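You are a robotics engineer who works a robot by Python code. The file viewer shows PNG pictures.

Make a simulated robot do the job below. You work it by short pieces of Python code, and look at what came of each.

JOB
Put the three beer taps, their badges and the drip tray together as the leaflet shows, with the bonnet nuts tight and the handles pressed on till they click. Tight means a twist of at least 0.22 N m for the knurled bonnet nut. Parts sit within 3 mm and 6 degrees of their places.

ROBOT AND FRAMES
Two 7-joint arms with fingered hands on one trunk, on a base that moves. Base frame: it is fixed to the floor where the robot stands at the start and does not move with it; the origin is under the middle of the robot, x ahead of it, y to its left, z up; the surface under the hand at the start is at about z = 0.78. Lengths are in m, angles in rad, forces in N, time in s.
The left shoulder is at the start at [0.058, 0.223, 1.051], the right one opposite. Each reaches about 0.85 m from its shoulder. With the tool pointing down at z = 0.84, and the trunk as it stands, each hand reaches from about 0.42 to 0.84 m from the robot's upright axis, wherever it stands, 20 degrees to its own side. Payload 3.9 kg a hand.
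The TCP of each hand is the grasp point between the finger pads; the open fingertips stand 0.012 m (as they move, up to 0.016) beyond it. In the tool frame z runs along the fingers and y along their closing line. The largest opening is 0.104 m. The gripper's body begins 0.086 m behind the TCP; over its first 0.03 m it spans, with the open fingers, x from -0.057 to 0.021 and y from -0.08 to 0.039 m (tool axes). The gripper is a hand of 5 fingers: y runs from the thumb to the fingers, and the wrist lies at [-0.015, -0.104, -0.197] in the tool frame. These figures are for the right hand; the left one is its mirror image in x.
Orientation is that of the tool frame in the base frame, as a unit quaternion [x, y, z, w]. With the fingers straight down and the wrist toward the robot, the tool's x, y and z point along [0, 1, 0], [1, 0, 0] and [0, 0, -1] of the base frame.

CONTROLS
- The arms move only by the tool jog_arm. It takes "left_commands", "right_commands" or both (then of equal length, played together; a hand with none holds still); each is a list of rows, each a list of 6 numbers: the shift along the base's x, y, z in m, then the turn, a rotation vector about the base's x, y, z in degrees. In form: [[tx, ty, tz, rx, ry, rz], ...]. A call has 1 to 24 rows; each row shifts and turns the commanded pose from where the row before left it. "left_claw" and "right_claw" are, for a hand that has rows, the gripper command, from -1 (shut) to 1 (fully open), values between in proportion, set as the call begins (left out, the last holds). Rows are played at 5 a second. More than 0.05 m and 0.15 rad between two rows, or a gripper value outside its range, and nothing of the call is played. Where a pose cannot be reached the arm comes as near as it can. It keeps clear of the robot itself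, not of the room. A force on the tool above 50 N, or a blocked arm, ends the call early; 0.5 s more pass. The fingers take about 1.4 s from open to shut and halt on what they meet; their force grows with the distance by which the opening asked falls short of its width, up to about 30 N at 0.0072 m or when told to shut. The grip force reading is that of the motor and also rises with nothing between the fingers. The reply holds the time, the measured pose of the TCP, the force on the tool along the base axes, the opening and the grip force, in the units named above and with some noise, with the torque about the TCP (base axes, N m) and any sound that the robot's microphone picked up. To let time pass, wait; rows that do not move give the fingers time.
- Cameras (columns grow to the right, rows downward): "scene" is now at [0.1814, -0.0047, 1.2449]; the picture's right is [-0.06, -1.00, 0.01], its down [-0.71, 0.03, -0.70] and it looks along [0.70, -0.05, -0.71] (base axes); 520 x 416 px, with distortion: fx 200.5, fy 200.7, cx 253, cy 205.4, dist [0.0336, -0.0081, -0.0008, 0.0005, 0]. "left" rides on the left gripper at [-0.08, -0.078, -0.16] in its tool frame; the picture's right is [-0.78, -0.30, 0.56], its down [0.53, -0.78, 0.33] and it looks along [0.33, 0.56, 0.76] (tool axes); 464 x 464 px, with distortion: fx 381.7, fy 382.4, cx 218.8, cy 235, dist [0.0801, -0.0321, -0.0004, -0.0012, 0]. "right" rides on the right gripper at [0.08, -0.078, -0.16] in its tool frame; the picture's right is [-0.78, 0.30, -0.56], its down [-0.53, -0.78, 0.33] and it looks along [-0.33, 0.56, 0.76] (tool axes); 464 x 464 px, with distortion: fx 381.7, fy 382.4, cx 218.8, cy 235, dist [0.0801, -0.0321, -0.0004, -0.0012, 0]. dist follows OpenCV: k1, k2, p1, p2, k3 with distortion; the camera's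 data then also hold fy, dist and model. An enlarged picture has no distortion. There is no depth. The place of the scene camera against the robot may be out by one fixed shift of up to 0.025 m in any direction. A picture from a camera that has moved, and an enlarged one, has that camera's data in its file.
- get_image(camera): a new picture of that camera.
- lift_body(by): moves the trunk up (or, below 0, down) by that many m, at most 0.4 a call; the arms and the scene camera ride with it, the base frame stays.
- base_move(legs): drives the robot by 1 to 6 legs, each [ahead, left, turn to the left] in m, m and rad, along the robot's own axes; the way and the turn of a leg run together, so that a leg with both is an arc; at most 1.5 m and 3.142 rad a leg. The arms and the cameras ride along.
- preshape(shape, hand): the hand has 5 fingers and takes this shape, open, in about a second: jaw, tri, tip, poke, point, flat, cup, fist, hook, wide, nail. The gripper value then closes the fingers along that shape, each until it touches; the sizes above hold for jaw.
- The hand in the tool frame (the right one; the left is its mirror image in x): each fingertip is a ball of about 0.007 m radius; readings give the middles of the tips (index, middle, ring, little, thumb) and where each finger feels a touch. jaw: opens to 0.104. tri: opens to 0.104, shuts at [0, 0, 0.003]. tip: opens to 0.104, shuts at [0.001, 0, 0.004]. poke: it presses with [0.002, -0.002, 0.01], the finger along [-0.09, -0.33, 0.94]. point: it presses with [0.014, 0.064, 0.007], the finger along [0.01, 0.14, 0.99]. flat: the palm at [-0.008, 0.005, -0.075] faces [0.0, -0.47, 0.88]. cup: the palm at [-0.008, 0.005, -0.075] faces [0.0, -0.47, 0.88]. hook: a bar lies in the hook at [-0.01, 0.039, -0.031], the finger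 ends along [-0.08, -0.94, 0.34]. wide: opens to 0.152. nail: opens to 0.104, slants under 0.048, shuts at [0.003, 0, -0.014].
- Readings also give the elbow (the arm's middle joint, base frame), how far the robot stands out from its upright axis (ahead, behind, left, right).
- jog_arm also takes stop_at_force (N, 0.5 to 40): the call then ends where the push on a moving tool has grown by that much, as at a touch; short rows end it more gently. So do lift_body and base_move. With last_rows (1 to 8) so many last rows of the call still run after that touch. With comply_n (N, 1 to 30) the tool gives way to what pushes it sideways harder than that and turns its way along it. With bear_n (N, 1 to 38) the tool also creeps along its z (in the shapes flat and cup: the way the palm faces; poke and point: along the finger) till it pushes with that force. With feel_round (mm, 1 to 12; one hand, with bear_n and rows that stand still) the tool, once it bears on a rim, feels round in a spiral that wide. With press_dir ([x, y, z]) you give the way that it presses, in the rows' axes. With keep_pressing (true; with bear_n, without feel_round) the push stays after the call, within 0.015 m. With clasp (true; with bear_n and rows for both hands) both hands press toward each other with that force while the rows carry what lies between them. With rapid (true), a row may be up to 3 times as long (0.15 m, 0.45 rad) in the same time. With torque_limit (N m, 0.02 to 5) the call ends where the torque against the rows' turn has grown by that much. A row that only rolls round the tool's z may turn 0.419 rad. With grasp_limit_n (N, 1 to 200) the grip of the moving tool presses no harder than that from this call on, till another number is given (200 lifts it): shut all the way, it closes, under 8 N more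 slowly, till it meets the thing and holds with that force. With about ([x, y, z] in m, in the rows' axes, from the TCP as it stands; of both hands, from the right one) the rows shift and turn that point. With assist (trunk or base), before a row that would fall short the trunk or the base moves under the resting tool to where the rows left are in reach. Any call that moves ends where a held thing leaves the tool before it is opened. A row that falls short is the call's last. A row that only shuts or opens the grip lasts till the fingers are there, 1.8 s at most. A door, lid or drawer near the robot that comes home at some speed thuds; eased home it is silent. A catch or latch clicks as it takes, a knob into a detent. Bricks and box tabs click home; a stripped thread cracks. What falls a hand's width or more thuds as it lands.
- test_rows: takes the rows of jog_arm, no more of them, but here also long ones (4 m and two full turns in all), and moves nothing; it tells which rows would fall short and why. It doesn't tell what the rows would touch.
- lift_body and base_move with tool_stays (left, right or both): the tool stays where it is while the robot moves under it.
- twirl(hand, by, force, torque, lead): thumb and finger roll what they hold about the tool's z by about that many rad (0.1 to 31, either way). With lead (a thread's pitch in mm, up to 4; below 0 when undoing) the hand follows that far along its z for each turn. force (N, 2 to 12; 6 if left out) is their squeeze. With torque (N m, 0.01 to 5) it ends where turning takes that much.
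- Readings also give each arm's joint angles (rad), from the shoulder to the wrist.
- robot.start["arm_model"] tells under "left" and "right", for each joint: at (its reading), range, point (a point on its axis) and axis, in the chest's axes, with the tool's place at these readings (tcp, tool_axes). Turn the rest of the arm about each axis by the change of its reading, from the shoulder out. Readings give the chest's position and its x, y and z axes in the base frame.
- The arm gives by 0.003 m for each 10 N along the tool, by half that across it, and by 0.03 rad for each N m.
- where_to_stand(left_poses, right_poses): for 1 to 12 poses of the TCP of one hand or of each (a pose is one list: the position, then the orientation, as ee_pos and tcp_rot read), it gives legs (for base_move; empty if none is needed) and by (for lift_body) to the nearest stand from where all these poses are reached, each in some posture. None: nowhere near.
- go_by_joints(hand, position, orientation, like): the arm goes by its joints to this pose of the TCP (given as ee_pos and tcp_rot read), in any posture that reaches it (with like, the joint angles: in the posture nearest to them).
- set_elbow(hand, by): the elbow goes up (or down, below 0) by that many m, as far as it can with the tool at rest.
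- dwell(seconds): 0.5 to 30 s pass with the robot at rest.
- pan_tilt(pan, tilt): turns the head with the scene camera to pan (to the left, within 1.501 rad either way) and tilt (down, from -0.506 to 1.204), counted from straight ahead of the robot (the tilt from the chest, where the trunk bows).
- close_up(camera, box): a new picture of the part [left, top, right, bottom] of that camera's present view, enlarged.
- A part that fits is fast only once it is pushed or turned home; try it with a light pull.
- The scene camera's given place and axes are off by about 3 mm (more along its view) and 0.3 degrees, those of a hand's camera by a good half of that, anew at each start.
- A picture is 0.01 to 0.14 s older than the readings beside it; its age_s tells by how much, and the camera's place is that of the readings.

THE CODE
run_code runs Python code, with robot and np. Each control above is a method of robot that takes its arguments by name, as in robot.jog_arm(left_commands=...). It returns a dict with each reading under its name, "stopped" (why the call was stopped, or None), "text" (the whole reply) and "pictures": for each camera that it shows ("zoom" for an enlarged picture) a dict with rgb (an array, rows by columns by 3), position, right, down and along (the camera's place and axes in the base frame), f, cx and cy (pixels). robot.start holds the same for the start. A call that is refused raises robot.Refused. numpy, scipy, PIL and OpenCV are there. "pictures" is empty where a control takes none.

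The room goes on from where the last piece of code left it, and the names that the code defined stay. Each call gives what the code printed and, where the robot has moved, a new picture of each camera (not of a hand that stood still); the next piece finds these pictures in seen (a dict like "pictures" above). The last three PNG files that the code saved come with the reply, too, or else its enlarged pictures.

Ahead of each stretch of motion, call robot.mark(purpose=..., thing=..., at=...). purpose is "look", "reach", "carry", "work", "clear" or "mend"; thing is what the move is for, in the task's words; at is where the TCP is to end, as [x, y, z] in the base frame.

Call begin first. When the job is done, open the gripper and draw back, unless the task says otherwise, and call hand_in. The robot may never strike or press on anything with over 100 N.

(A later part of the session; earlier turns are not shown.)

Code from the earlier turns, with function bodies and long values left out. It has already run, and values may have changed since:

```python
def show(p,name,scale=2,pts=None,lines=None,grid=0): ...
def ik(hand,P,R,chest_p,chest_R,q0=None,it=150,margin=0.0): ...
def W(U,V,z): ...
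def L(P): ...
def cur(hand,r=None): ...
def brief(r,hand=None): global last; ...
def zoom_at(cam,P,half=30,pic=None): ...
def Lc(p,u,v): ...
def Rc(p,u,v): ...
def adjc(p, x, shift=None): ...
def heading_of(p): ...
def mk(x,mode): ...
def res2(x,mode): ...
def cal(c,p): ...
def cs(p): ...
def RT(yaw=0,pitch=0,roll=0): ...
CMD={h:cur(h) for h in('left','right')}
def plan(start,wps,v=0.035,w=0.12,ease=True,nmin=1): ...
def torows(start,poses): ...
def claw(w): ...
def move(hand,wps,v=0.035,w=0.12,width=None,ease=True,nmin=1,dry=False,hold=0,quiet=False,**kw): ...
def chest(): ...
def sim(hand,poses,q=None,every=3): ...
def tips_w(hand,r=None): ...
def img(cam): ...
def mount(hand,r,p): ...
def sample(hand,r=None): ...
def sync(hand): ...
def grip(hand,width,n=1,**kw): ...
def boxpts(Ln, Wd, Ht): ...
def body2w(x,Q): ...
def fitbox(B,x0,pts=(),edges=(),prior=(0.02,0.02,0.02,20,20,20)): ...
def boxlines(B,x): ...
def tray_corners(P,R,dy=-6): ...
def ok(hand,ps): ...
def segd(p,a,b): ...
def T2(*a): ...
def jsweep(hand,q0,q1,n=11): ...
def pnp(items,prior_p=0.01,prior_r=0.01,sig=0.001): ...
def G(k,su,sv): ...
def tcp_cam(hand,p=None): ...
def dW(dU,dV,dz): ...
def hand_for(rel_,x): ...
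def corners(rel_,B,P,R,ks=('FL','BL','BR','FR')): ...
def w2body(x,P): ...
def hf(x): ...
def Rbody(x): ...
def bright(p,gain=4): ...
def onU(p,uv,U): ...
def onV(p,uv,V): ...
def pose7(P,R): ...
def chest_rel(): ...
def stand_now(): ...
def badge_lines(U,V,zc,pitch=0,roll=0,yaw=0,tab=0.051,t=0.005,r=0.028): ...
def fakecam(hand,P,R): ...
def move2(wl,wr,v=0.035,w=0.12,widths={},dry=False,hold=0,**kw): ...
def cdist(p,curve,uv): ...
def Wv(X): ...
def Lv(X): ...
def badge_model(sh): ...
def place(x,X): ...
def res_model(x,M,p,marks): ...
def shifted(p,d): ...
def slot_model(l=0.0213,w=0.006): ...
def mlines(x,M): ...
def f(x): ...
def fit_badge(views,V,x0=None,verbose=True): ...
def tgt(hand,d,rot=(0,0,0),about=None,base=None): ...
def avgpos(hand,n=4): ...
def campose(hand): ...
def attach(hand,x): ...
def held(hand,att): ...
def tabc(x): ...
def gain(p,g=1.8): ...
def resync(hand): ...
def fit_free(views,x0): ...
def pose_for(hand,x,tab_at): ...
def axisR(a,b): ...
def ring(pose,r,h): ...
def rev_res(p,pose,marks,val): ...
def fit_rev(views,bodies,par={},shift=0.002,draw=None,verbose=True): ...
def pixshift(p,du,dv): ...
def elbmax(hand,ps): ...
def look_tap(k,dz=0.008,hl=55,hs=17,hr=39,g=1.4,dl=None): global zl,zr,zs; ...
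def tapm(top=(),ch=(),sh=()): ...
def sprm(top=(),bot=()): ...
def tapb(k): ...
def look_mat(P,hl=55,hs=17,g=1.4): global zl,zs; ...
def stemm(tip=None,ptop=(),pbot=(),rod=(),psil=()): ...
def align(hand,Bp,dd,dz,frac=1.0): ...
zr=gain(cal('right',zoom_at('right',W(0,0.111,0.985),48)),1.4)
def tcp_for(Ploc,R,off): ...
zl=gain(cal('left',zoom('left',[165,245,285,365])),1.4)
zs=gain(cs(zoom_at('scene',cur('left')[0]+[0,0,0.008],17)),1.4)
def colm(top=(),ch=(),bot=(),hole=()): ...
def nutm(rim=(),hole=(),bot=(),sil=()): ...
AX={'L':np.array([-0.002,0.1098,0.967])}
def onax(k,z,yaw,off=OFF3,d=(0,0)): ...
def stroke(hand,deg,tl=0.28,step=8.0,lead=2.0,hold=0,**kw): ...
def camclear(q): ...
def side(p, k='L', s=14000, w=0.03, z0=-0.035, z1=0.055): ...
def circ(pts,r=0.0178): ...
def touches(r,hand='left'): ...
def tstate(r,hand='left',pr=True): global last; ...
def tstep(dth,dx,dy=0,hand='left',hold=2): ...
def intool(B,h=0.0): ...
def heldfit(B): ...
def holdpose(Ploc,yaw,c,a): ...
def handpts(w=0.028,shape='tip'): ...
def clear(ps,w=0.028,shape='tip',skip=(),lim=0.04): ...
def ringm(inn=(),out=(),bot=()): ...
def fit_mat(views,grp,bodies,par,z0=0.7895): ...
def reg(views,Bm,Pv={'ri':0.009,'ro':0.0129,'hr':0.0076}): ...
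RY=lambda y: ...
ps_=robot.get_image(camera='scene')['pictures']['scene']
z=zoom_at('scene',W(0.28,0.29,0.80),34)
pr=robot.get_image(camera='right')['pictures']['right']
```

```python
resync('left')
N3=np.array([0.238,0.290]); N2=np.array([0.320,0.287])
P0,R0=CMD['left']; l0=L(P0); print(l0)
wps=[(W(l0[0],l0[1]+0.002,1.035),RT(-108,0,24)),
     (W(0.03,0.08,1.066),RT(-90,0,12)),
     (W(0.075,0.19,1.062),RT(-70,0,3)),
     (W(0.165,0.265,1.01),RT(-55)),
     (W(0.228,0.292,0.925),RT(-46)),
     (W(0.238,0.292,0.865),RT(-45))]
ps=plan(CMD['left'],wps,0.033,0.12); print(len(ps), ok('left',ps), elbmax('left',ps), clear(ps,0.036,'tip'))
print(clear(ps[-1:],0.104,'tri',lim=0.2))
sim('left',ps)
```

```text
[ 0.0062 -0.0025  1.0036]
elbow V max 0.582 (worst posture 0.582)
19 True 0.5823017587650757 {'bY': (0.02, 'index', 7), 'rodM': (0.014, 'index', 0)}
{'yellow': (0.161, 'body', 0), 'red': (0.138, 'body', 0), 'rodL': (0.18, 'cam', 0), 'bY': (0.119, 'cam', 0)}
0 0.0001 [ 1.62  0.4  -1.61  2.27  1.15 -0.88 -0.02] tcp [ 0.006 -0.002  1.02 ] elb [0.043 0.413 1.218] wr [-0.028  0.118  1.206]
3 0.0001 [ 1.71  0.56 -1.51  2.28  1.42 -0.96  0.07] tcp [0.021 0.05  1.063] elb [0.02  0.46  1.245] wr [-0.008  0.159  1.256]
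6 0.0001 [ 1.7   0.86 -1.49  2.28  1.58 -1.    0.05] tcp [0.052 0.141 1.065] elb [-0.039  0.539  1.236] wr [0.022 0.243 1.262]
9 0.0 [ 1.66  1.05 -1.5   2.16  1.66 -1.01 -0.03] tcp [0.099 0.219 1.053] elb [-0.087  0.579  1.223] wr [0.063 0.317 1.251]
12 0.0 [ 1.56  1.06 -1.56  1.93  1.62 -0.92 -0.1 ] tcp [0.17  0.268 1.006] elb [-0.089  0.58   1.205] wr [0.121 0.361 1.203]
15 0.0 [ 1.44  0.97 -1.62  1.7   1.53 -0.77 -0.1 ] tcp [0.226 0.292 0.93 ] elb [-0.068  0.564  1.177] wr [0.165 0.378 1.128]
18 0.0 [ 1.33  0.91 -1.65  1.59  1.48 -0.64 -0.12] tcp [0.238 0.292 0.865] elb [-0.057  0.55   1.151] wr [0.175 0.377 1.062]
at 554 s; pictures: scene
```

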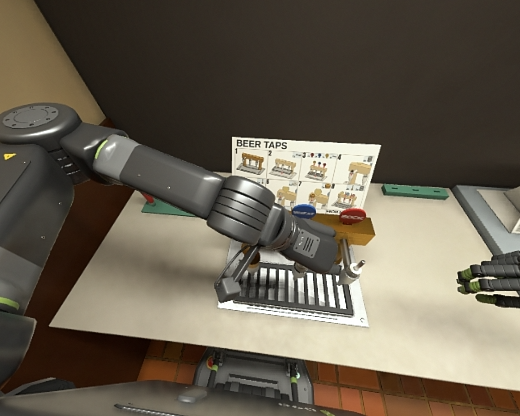

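```python
robot.mark(purpose='reach',thing='bonnet nut for the right tap',at=[float(x) for x in W(0.238,0.290,0.806)])
r=move('left',wps,v=0.033,w=0.12)
if not r['stopped']:
    r=robot.preshape(shape='tri',hand='left'); brief(r,'left')
    print(np.round(r['left_fingertips'],4))
    look_mat((0.238,0.290,0.80),hl=70,hs=17)
```

```text
t=557.9 stop=None
 left UVz=[0.2377 0.2917 0.8634] zaxis=[-0.003  0.001 -1.   ] yaw=-45.1 F=[ 0.4 -0.6  0.4] T=[ 0.03 -0.03  0.  ] w=0.0364 gf=0.0 q=[ 1.33  0.91 -1.63  1.61  1.45 -0.66 -0.09]
  | left joints allow a turn about the tool's z of: [2.618, -3.142]
  meas-cmd [-0.0003 -0.0003 -0.0016] 0.18
t=558.8 stop=None
 left UVz=[0.2374 0.2918 0.8631] zaxis=[-0.003  0.001 -1.   ] yaw=-45.0 F=[ 0.5 -0.5  0.9] T=[0.01 0.01 0.01] w=0.0979 gf=0.0 q=[ 1.33  0.92 -1.63  1.61  1.45 -0.66 -0.09]
[[-0.0083  0.0575  0.0025]
 [ 0.0094  0.0534  0.0037]
 [ 0.0248 -0.0071 -0.0548]
 [ 0.0359 -0.0094 -0.0621]
 [-0.0014 -0.0585  0.0021]]
at 559 s; pictures: scene, left, zl.png, zs.png
```

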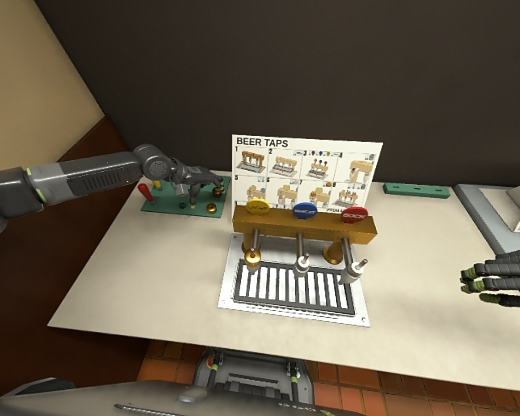

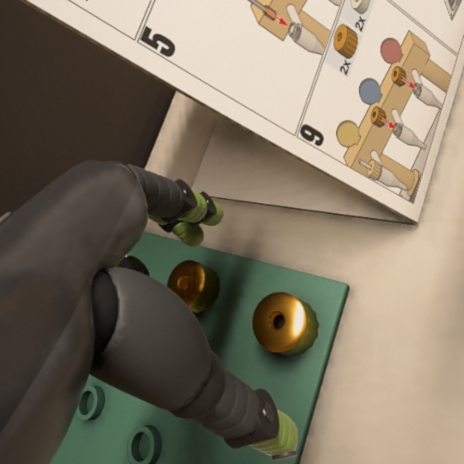

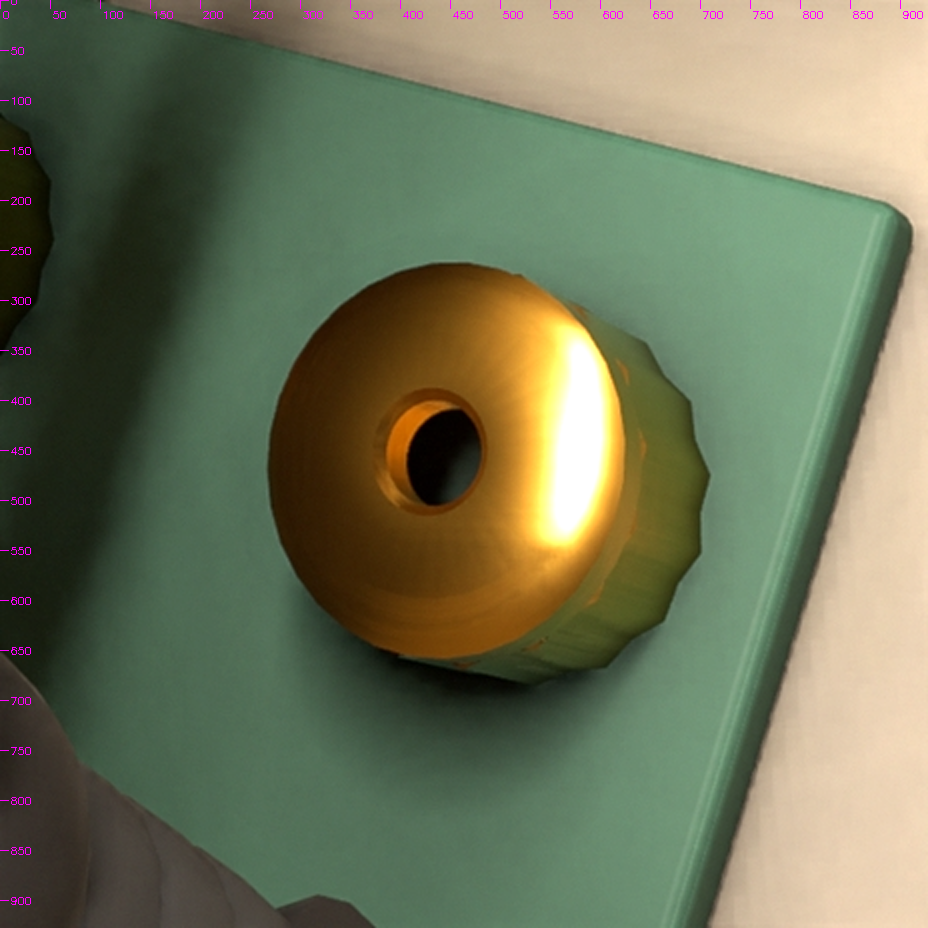

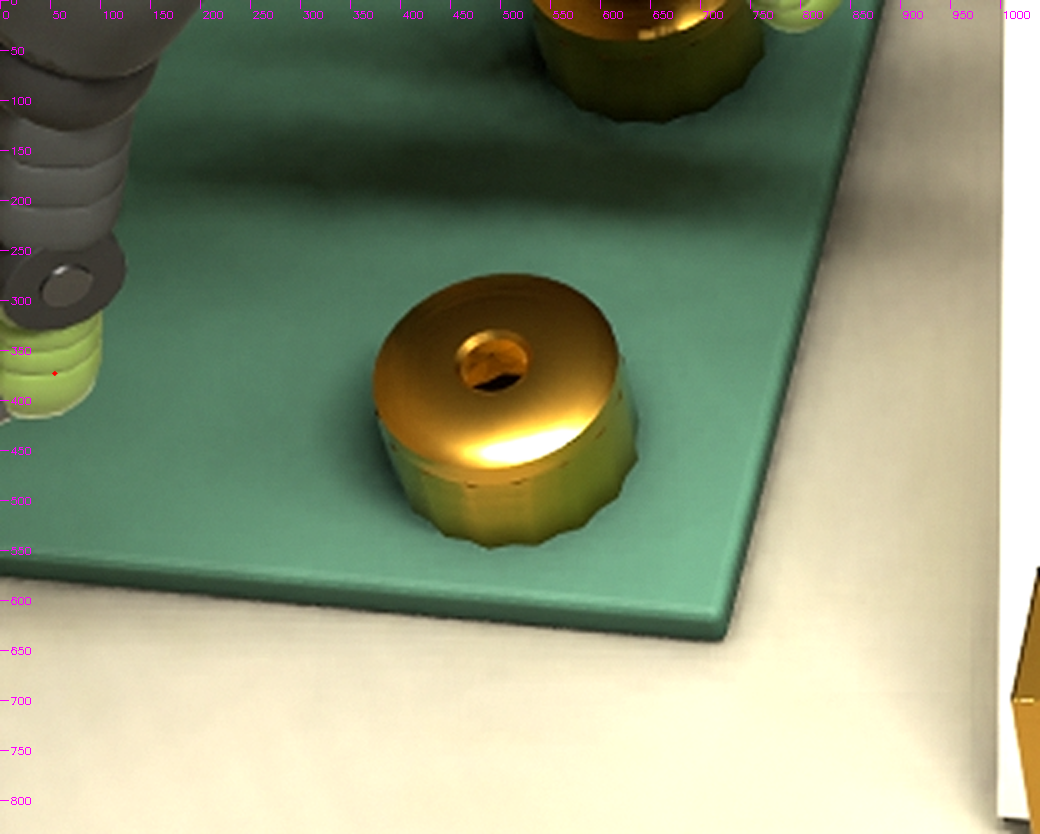

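```python
ml=nutm(rim=[(455,262),(380,277),(318,325),(280,395),(268,470),(285,555),(340,625),(430,657),(510,640),(575,590),(612,520),(624,450),(608,365),(560,300)],
        hole=[(433,388),(395,403),(377,450),(392,497),(430,515),(470,495),(487,450),(472,405)],
        bot=[(645,343),(691,402),(709,476),(701,551),(664,621),(606,667),(537,685)])
ms=nutm(rim=[(510,273),(440,290),(390,335),(374,385),(390,435),(430,461),(480,469),(545,455),(595,415),(618,360),(600,310),(560,283)],
        hole=[(495,330),(465,343),(456,365),(470,387),(492,391),(520,380),(530,358),(518,336)],
        bot=[(413,507),(445,535),(490,548),(540,544),(585,525),(620,494),(637,456)])
B,_,S=fit_rev([(zl,{'n':ml}),(zs,{'n':ms})],{'n':([0.238,0.290,0.7895,0,0],[0.01,0.01,0.0003,1e-4,1e-4])},shift=0.003,draw=[0,1])
B1,_,_=fit_rev([(zl,{'n':ml})],{'n':([0.238,0.290,0.7895,0,0],[0.01,0.01,0.01,1e-4,1e-4])})
print(L(tcp_cam('left')[0]))
```

```text
n [0.2368 0.2889 0.7908] lean deg [-0. -0.]
{} shifts [-0.0026 -0.003   0.0022] rms 1.38
n [0.2366 0.2889 0.7913] lean deg [-0. -0.]
{} shifts [] rms 1.49
[0.2374 0.2919 0.8645]
at 559 s; pictures: f0.png, f1.png
```

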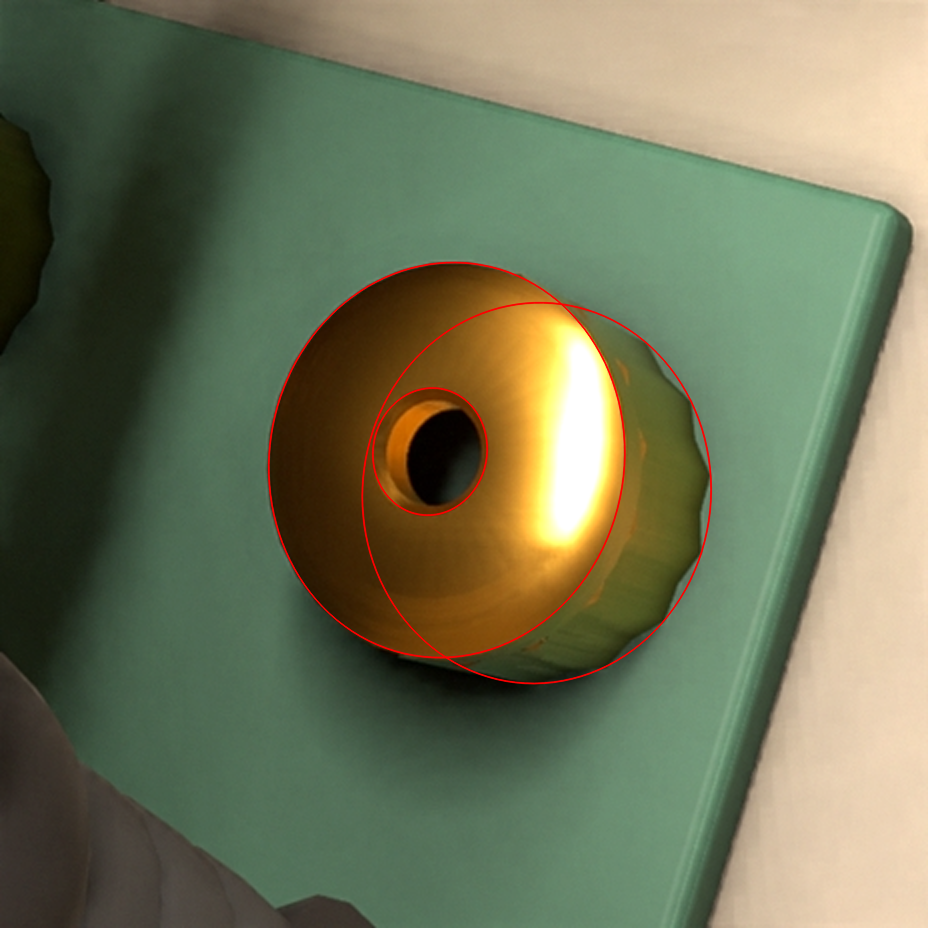

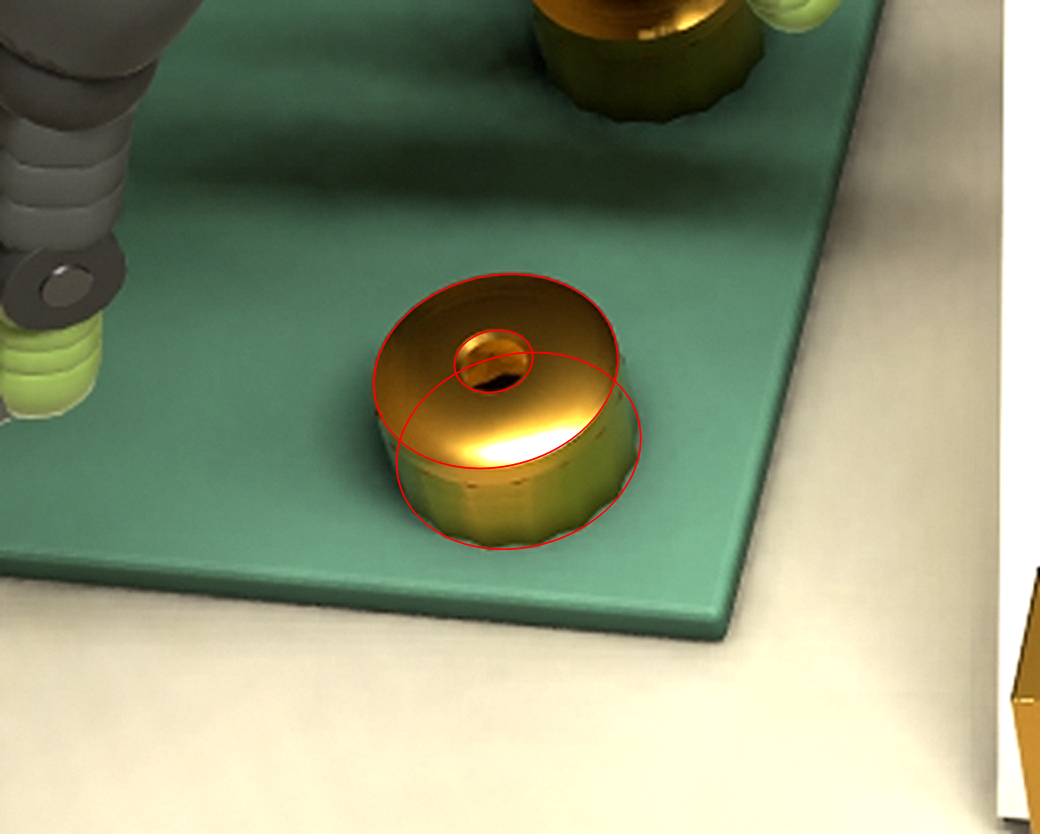

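```python
OFFN=np.array([-0.0005,0.0,0.0])
R=RT(-45); Pn=(0.237,0.2892)
wps=[(tcp_for((Pn[0],Pn[1]+0.0003,0.84),R,OFFN),R),(tcp_for((Pn[0],Pn[1],0.8068),R,OFFN),R)]
r=move('left',wps,v=0.011,width=0.05,hold=1)
print(np.round(r['left_fingertips'],4), touches(r))
print(L(tcp_cam('left')[0]))
look_mat((0.237,0.289,0.80),hl=75,hs=17)
```

```text
t=560.7 stop=None
 left UVz=[0.2375 0.2894 0.8065] zaxis=[-0.003  0.003 -1.   ] yaw=-45.0 F=[-0.7 -0.1  0.3] T=[ 0.01 -0.02  0.01] w=0.0498 gf=0.0 q=[ 1.22  0.86 -1.64  1.52  1.42 -0.56 -0.13]
  | left joints allow a turn about the tool's z of: [1.745, 0.0]
  meas-cmd [ 0.0001 -0.0002 -0.0003] 0.26
[[-0.0088  0.0319  0.0039]
 [ 0.0099  0.032   0.0034]
 [ 0.0248 -0.0078 -0.0566]
 [ 0.0362 -0.0074 -0.0626]
 [ 0.0005 -0.0329  0.0033]] []
[0.2378 0.2909 0.8087]
at 561 s; pictures: scene, left, zl.png, zs.png
```

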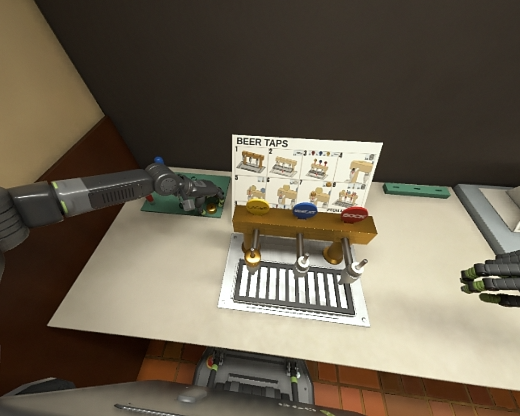

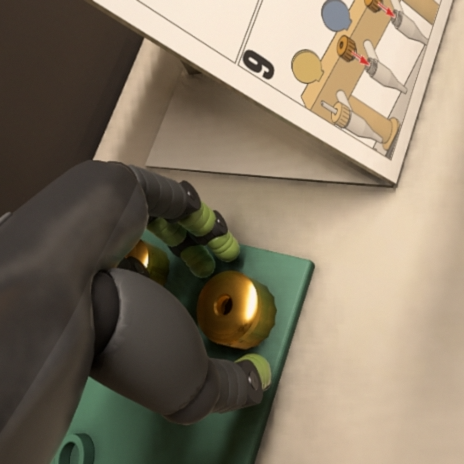

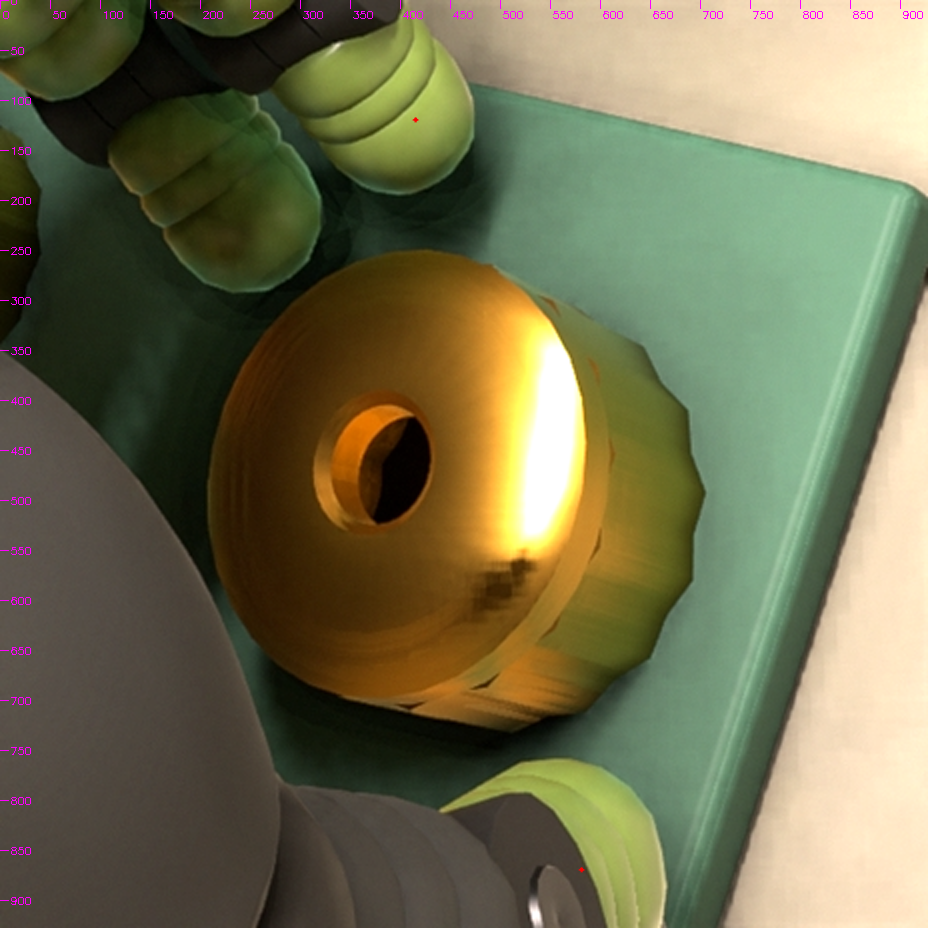

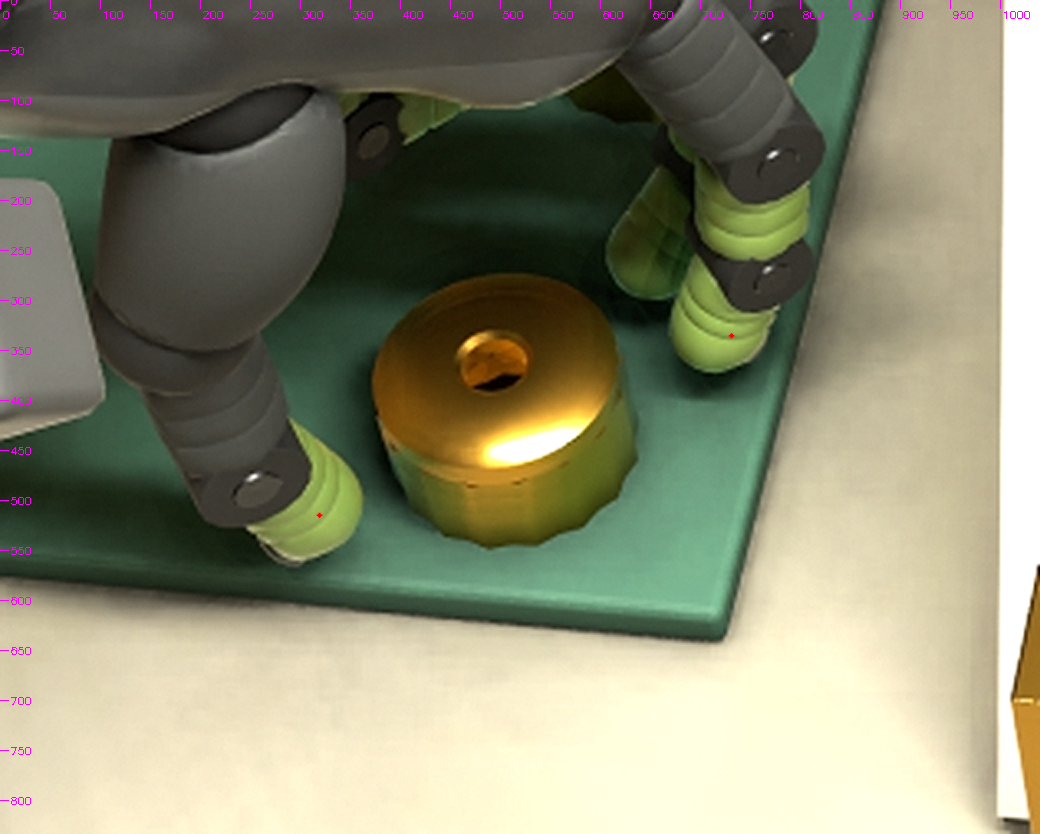

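```python
ml=nutm(rim=[(425,250),(350,263),(280,315),(225,400),(208,490),(222,585),(275,660),(340,695),(385,698),(460,675),(530,605),(570,530),(585,450),(570,365),(530,295)],
        hole=[(385,391),(335,415),(314,470),(328,520),(365,535),(412,512),(434,460),(422,410)],
        bot=[(644,346),(689,411),(705,492),(693,580),(651,658),(585,713),(511,732)])
B1,_,_=fit_rev([(zl,{'n':ml})],{'n':([0.238,0.290,0.7905,0,0],[0.01,0.01,0.01,1e-4,1e-4])})
print(intool(B1['n']), L(tcp_cam('left')[0]), L(cur('left')[0]))
```

```text
n [0.2368 0.29   0.7929] lean deg [ 0. -0.]
{} shifts [] rms 1.23
(array([-0.0013,  0.    ,  0.0158]), array([-0. ,  0.2])) [0.2378 0.2909 0.8087] [0.2375 0.2894 0.8065]
at 561 s; pictures: none, as the robot has not moved
```

```python
r=grip('left',0.0,n=1,grasp_limit_n=8)
print(np.round(r['left_fingertips'],4), touches(r))
look_mat((0.237,0.289,0.80),hl=75,hs=17)
```

```text
t=562.1 stop=None
 left UVz=[0.2371 0.2896 0.8063] zaxis=[-0.003  0.001 -1.   ] yaw=-45.0 F=[-0.2  0.6 -1.2] T=[-0.05 -0.01 -0.05] w=0.0313 gf=5.3 q=[ 1.22  0.86 -1.64  1.52  1.42 -0.56 -0.13]
  | left_mean force: [0.03, -0.06, 0.22]
  | left_touch: [[-0.0062, 0.0171, 0.0038], [0.007, 0.0172, 0.0038], -, -, [-0.0002, -0.0181, 0.0023]]
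  | right_mean force: [-0.17, -0.02, 0.11]
  | left joints allow a turn about the tool's z of: [1.745, 0.0]
[[-0.0086  0.0228  0.0041]
 [ 0.0091  0.0217  0.0048]
 [ 0.0249 -0.007  -0.0576]
 [ 0.036  -0.0086 -0.0652]
 [ 0.0002 -0.024   0.0022]] [[-0.0062, 0.0171, 0.0038], [0.007, 0.0172, 0.0038], [-0.0002, -0.0181, 0.0023]]
at 562 s; pictures: scene, left, zl.png, zs.png
```

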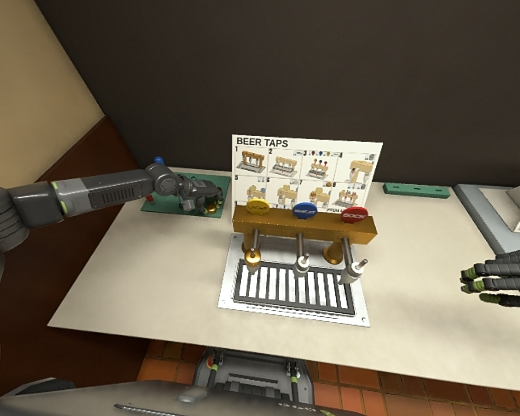

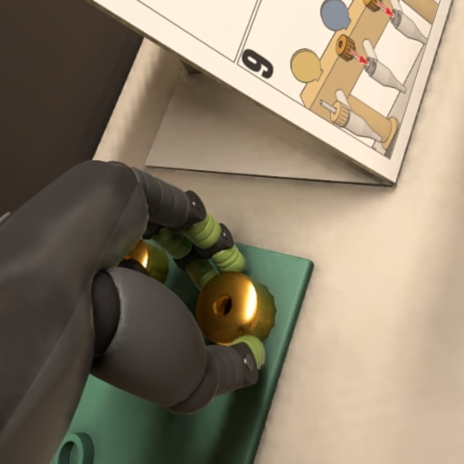

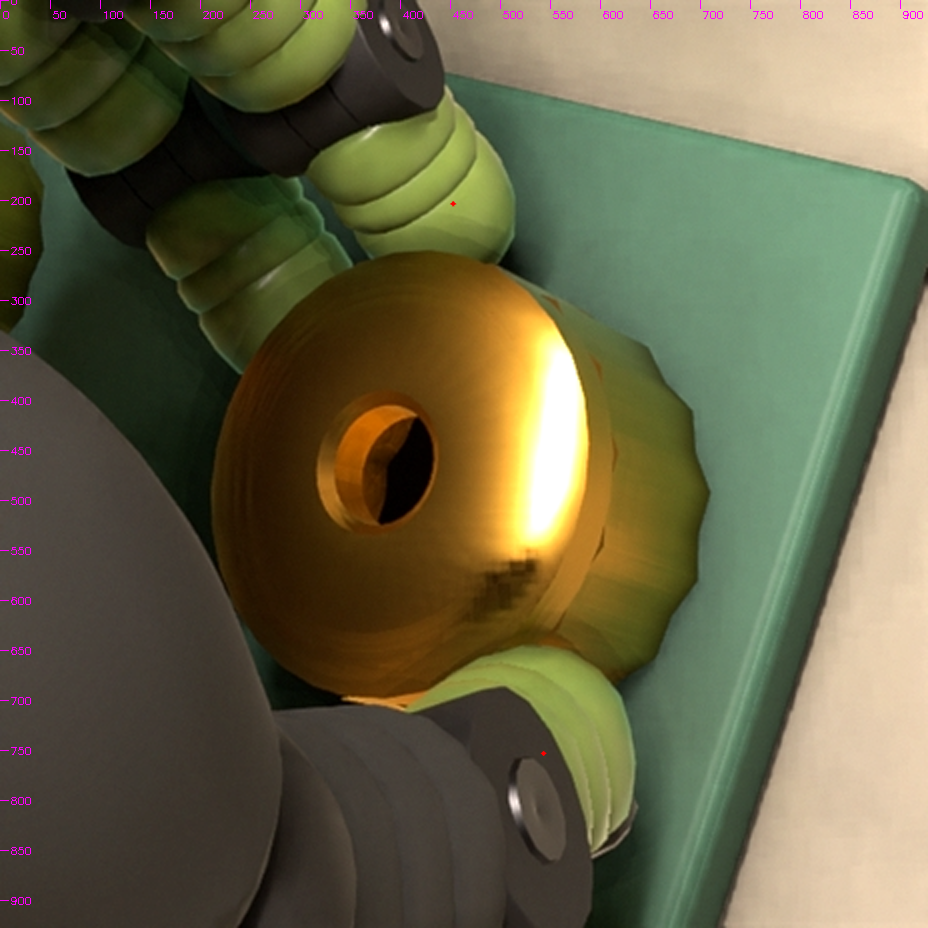

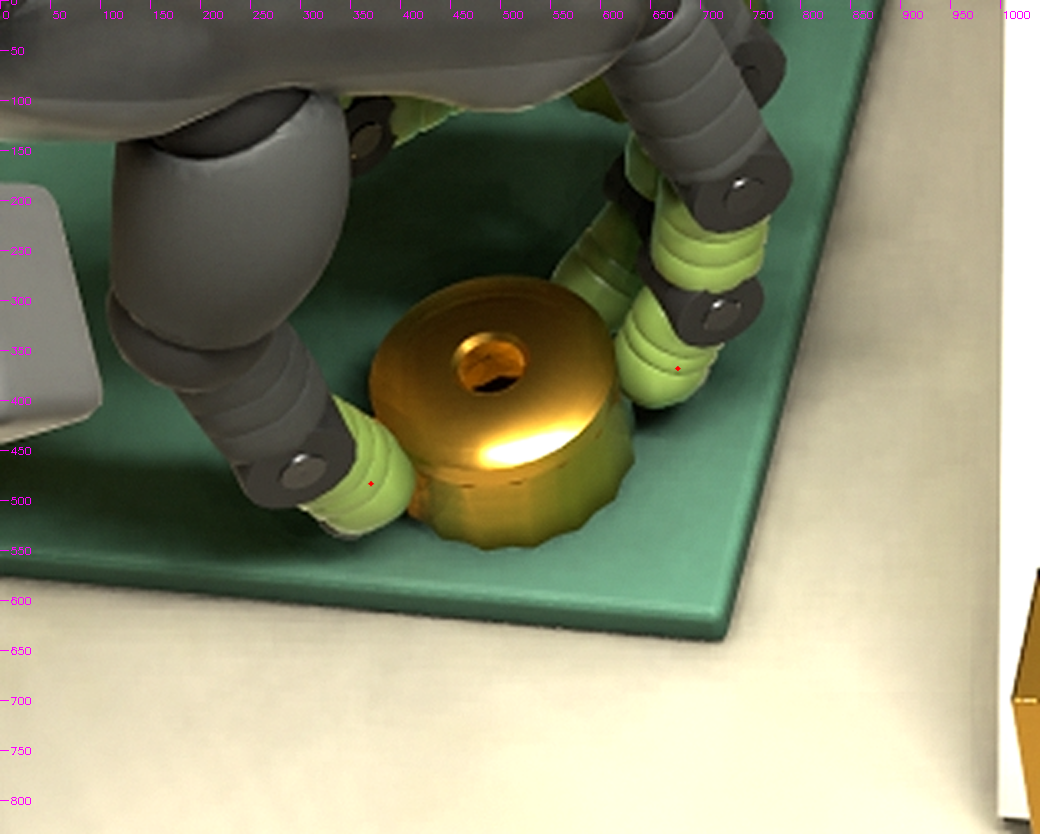

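```python
cN=np.array([-0.0005,0.0,0.0158])
def nutpose(k,zf,yaw,d=(0,0),c=None,a=(0,0,1)):
    return holdpose((AX[k][0]+d[0],AX[k][1]+d[1],zf),yaw,cN if c is None else c,a)
l0=L(CMD['left'][0])
wps=[(W(l0[0],l0[1],0.84),RT(-45)),
     (W(0.225,0.292,0.93),RT(-46)),
     (W(0.16,0.265,1.025),RT(-48)),
     (W(0.07,0.19,1.072),RT(-48)),
     (W(0.02,0.07,1.072),RT(-42)),
     (W(0.002,-0.07,1.062),RT(-32)),
     nutpose('R',1.022,-25)]
ps=plan(CMD['left'],wps,0.033,0.12); print(len(ps), ok('left',ps), elbmax('left',ps), clear(ps,0.036,'tri'))
q=sim('left',ps)
ps2=[onax('R',0.978,y) for y in np.arange(-25,-181,-15)]
q0=q.copy()
for (P,R),y in zip(ps2,np.arange(-25,-181,-15)):
    q0,e=ik('left',P,R,*chest(),q0,60,0.0); print(y,round(e,4),np.round(q0,2),camclear(q0)[1:],clear([(P,R)],0.046,'tri',skip=('rodR',)))
print([j['range'] for j in robot.start['arm_model']['left']['joints']] if 'joints' in robot.start['arm_model']['left'] else robot.start['arm_model']['left'].keys())
```

```text
elbow V max 0.586 (worst posture 0.586)
23 True 0.5860294821895234 {'rodR': (0.02, 'thumb', 22), 'bY': (0.023, 'middle', 13), 'bR': (0.037, 'middle', 22)}
0 0.0 [ 1.24  0.87 -1.64  1.53  1.43 -0.59 -0.13] tcp [0.237 0.29  0.821] elb [-0.054  0.544  1.124] wr [0.174 0.374 1.019]
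3 0.0001 [ 1.39  0.96 -1.59  1.69  1.49 -0.76 -0.08] tcp [0.229 0.291 0.912] elb [-0.066  0.563  1.162] wr [0.167 0.377 1.109]
6 0.0 [ 1.54  1.05 -1.53  1.91  1.53 -0.93  0.04] tcp [0.187 0.279 0.998] elb [-0.086  0.581  1.195] wr [0.127 0.366 1.195]
9 0.0001 [ 1.66  1.08 -1.48  2.17  1.51 -1.05  0.3 ] tcp [0.119 0.239 1.053] elb [-0.094  0.585  1.217] wr [0.06  0.327 1.25 ]
12 0.0001 [ 1.74  0.92 -1.46  2.37  1.39 -1.15  0.72] tcp [0.058 0.17  1.072] elb [-0.053  0.553  1.238] wr [-0.003  0.256  1.269]
15 0.0001 [ 1.8   0.53 -1.48  2.38  1.24 -1.3   1.19] tcp [0.021 0.078 1.072] elb [0.02  0.455 1.264] wr [-0.046  0.16   1.269]
18 0.0001 [ 1.83  0.14 -1.51  2.18  1.17 -1.43  1.49] tcp [ 0.008 -0.019  1.068] elb [0.052 0.332 1.279] wr [-0.068  0.054  1.265]
21 0.0 [ 1.82 -0.17 -1.57  1.93  1.12 -1.51  1.68] tcp [-0.    -0.1    1.045] elb [0.045 0.231 1.274] wr [-0.087 -0.04   1.242]
22 0.0 [ 1.81 -0.21 -1.59  1.9   1.11 -1.52  1.71] tcp [-0.001 -0.11   1.038] elb [0.043 0.219 1.27 ] wr [-0.089 -0.052  1.235]
-25 0.0001 [ 1.72 -0.23 -1.73  1.9   0.98 -1.46  1.79] (0.0343, 0.1) {'bR': (0.03, 'middle', 0)}
-40 0.0 [ 1.72 -0.15 -1.74  1.94  0.96 -1.27  1.55] (0.015, 0.104) {'bR': (0.021, 'little', 0)}
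-55 0.0 [ 1.72 -0.08 -1.75  1.94  1.   -1.08  1.27] (0.0354, 0.099) {'bR': (0.016, 'little', 0)}
-70 0.0001 [ 1.73 -0.03 -1.77  1.91  1.12 -0.88  0.94] (0.0644, 0.083) {'bR': (0.018, 'little', 0)}
-85 0.0 [ 1.74 -0.   -1.79  1.84  1.36 -0.73  0.5 ] (0.088, 0.058) {'bR': (0.024, 'little', 0), 'rodM': (0.036, 'thumb', 0)}
-100 0.0 [ 1.7  -0.   -1.76  1.75  1.66 -0.72 -0.02] (0.1023, 0.026) {'bR': (0.033, 'little', 0), 'rodM': (0.038, 'thumb', 0)}
-115 0.0001 [ 1.62 -0.02 -1.68  1.63  1.87 -0.86 -0.47] (0.1049, -0.011) {'bR': (0.029, 'body', 0)}
-130 0.0001 [ 1.55 -0.07 -1.61  1.5   2.   -1.05 -0.83] (0.0956, -0.045) {'bR': (0.023, 'body', 0)}
-145 0.0 [ 1.52 -0.15 -1.58  1.36  2.08 -1.24 -1.13] (0.0776, -0.071) {'bR': (0.022, 'body', 0)}
-160 0.0 [ 1.51 -0.24 -1.56  1.21  2.12 -1.43 -1.39] (0.0562, -0.089) {'bR': (0.014, 'thumb', 0)}
-175 0.0 [ 1.51 -0.34 -1.56  1.07  2.13 -1.61 -1.64] (0.0404, -0.097) {'bR': (0.008, 'thumb', 0)}
dict_keys(['at', 'range', 'point', 'axis', 'slides', 'tcp', 'tool_axes'])
at 562 s; pictures: scene
```

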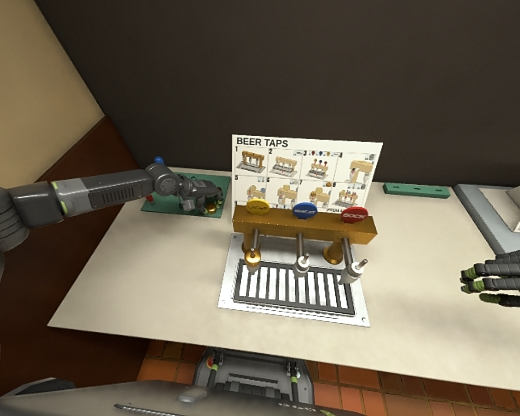

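```python
print(np.round(robot.start['arm_model']['left']['range'],2))
robot.mark(purpose='carry',thing='bonnet nut to the right tap',at=[float(x) for x in W(AX['R'][0],AX['R'][1],0.982)])
r=move('left',wps,v=0.033,w=0.12,hold=1)
print(np.round(r['left_fingertips'],4), touches(r))
print(L(tcp_cam('left')[0]))
look_tap('R',dz=0.045,hl=75,hs=22,hr=50,dl=0.055)
```

```text
[[-1.15  2.97]
 [-0.4   2.57]
 [-2.57  2.57]
 [ 0.03  2.51]
 [-2.86  2.86]
 [-2.01  2.01]
 [-3.    3.  ]]
t=567.3 stop=None
 left UVz=[-0.0012 -0.1094  1.0381] zaxis=[ 0.002  0.001 -1.   ] yaw=-25.1 F=[ 0.7  0.3 -0.9] T=[-0.02 -0.02 -0.01] w=0.0303 gf=7.7 q=[ 1.83 -0.21 -1.59  1.9   1.12 -1.51  1.72]
  | left_touch: [[-0.0058, 0.0165, 0.004], [0.0073, 0.0169, 0.0025], -, -, [0.0006, -0.0178, 0.0017]]
  | left joints allow a turn about the tool's z of: [2.793, -0.524]
  meas-cmd [-0.0003  0.0001  0.0003] 0.16
[[-0.0095  0.0212  0.0044]
 [ 0.0081  0.0218  0.004 ]
 [ 0.025  -0.0051 -0.0648]
 [ 0.0364 -0.0055 -0.0698]
 [-0.0002 -0.0227  0.0037]] [[-0.0058, 0.0165, 0.004], [0.0073, 0.0169, 0.0025], [0.0006, -0.0178, 0.0017]]
[-0.0002 -0.1079  1.0381]
at 567 s; pictures: scene, left, zl.png, zs.png, zr.png
```

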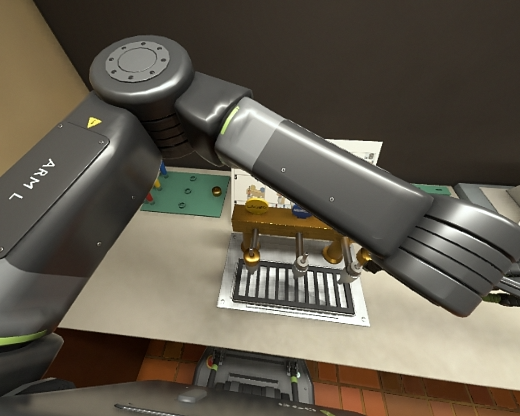

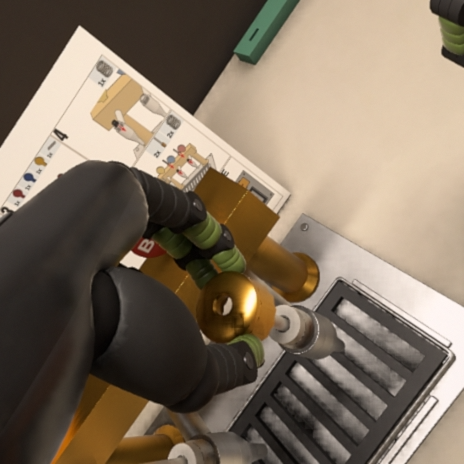

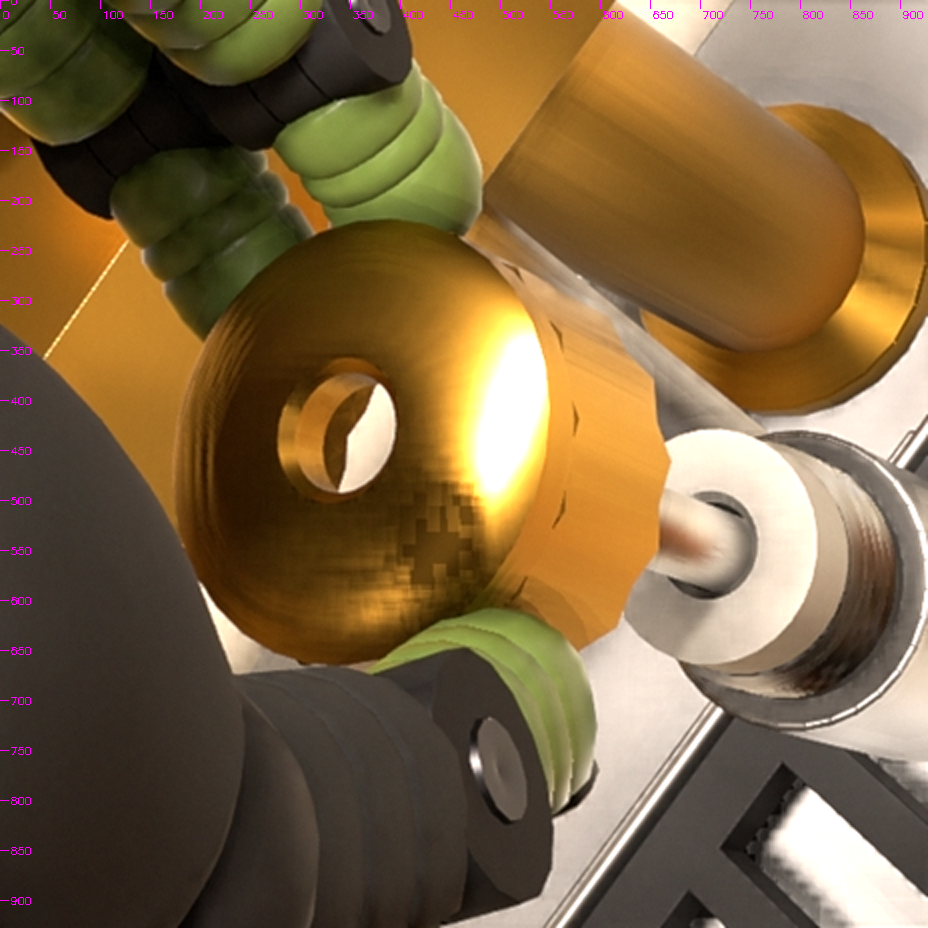

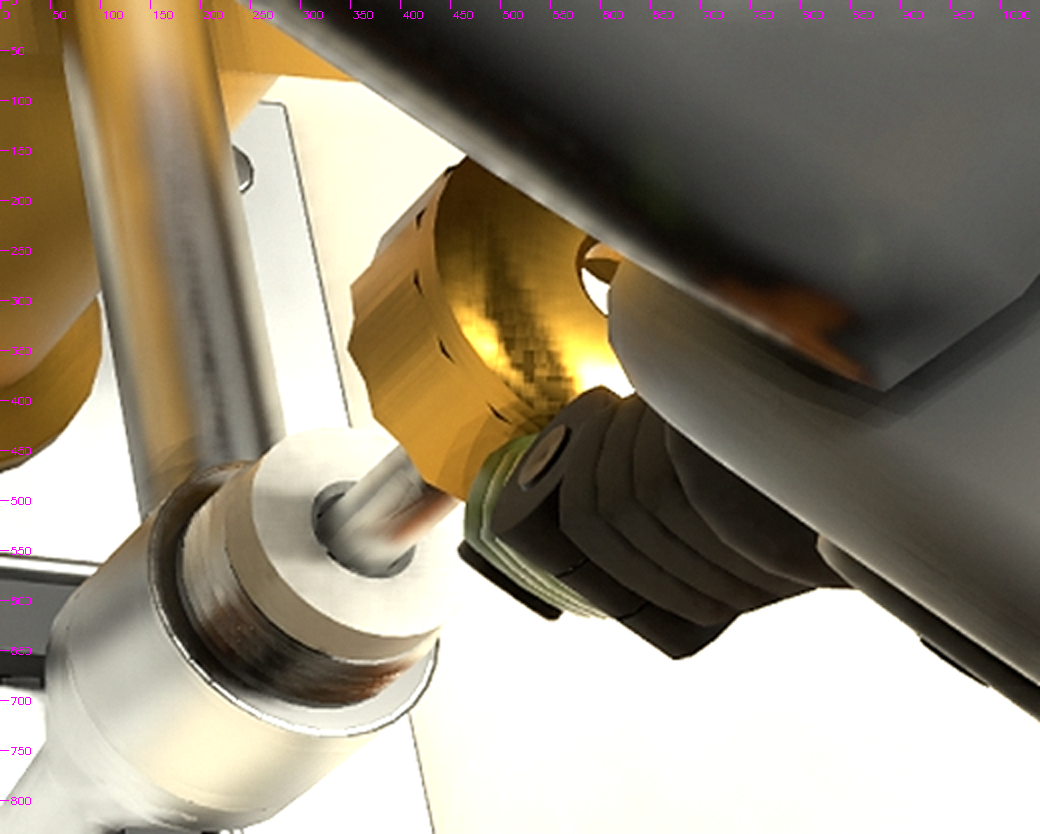

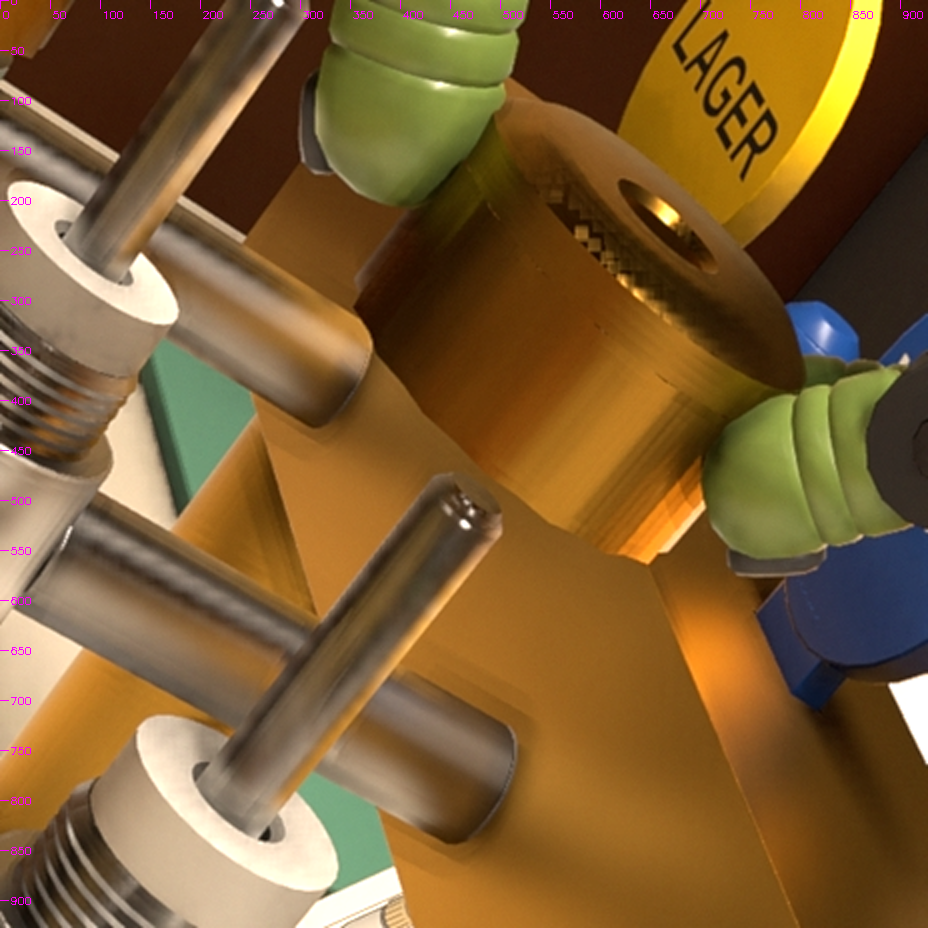

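```python
ml={'n':nutm(rim=[(390,220),(320,232),(250,280),(195,370),(176,460),(188,555),(235,625),(300,660),(345,665),(535,490),(549,420),(540,345),(505,280),(460,235)],
        hole=[(348,358),(300,383),(278,435),(292,485),(330,502),(375,480),(397,428),(385,375)],bot=[(655,378),(671,462),(658,549),(618,624)]),
    'c':colm(top=[(720,428),(680,440),(790,462),(815,520),(812,580),(780,635),(720,665),(660,655),(627,620)],ch=[(715,490),(745,507),(757,545),(742,583),(705,599),(675,585)]),
    's':stemm(rod=[(668,490),(700,498),(652,570),(690,585)])}
mr={'n':nutm(hole=[(620,181),(650,185),(690,215),(718,265),(705,273),(665,250),(630,215)],bot=[(355,305),(420,408),(485,475),(550,523),(648,563)],sil=[(358,275),(420,200),(665,550),(700,510)]),
    'c':colm(top=[(165,716),(137,745),(150,795),(200,850),(260,882),(310,891),(338,865),(325,820),(290,785),(215,728)],ch=[(197,763),(193,780),(215,815),(265,842),(285,835),(280,815)]),
    's':stemm(tip=(472,503),rod=[(425,492),(320,622),(215,760),(497,540),(400,668),(300,790)])}
a=AX['R']
bod={'n':([a[0],a[1],1.022,0,0],[.005,.005,.005,.1,.1]),'c':([a[0],a[1],0.967,0,0],[.004,.004,.001,.01,.01]),'s':([a[0],a[1],0.9445,0,0],[.004,.004,.003,.03,.03])}
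B,_,S=fit_rev([(zl,ml),(zr,mr)],bod,shift=0.01,draw=[0,1])
def pt(B,h): return B[:3]+axisR(B[3],B[4])[:,2]*h
print('hole',np.round(pt(B['n'],0.021),4),'rod tip',np.round(pt(B['s'],0.07),4),'collar',np.round(B['c'][:3],4))
print(intool(B['n']),L(tcp_cam('left')[0]))
```

```text
n [-0.0004 -0.1086  1.0219] lean deg [ 0.9 -0.8]
c [ 0.0016 -0.1096  0.9672] lean deg [-0.4 -0.9]
s [ 0.0012 -0.1098  0.9432] lean deg [0.  0.2]
{} shifts [-0.0002  0.0013  0.003 ] rms 2.29
hole [-0.0001 -0.1089  1.0429] rod tip [ 0.0012 -0.1095  1.0132] collar [ 0.0016 -0.1096  0.9672]
(array([-0.0007,  0.0001,  0.0162]), array([ 0.2, -1. ])) [-0.0002 -0.1079  1.0381]
at 567 s; pictures: f0.png, f1.png
```

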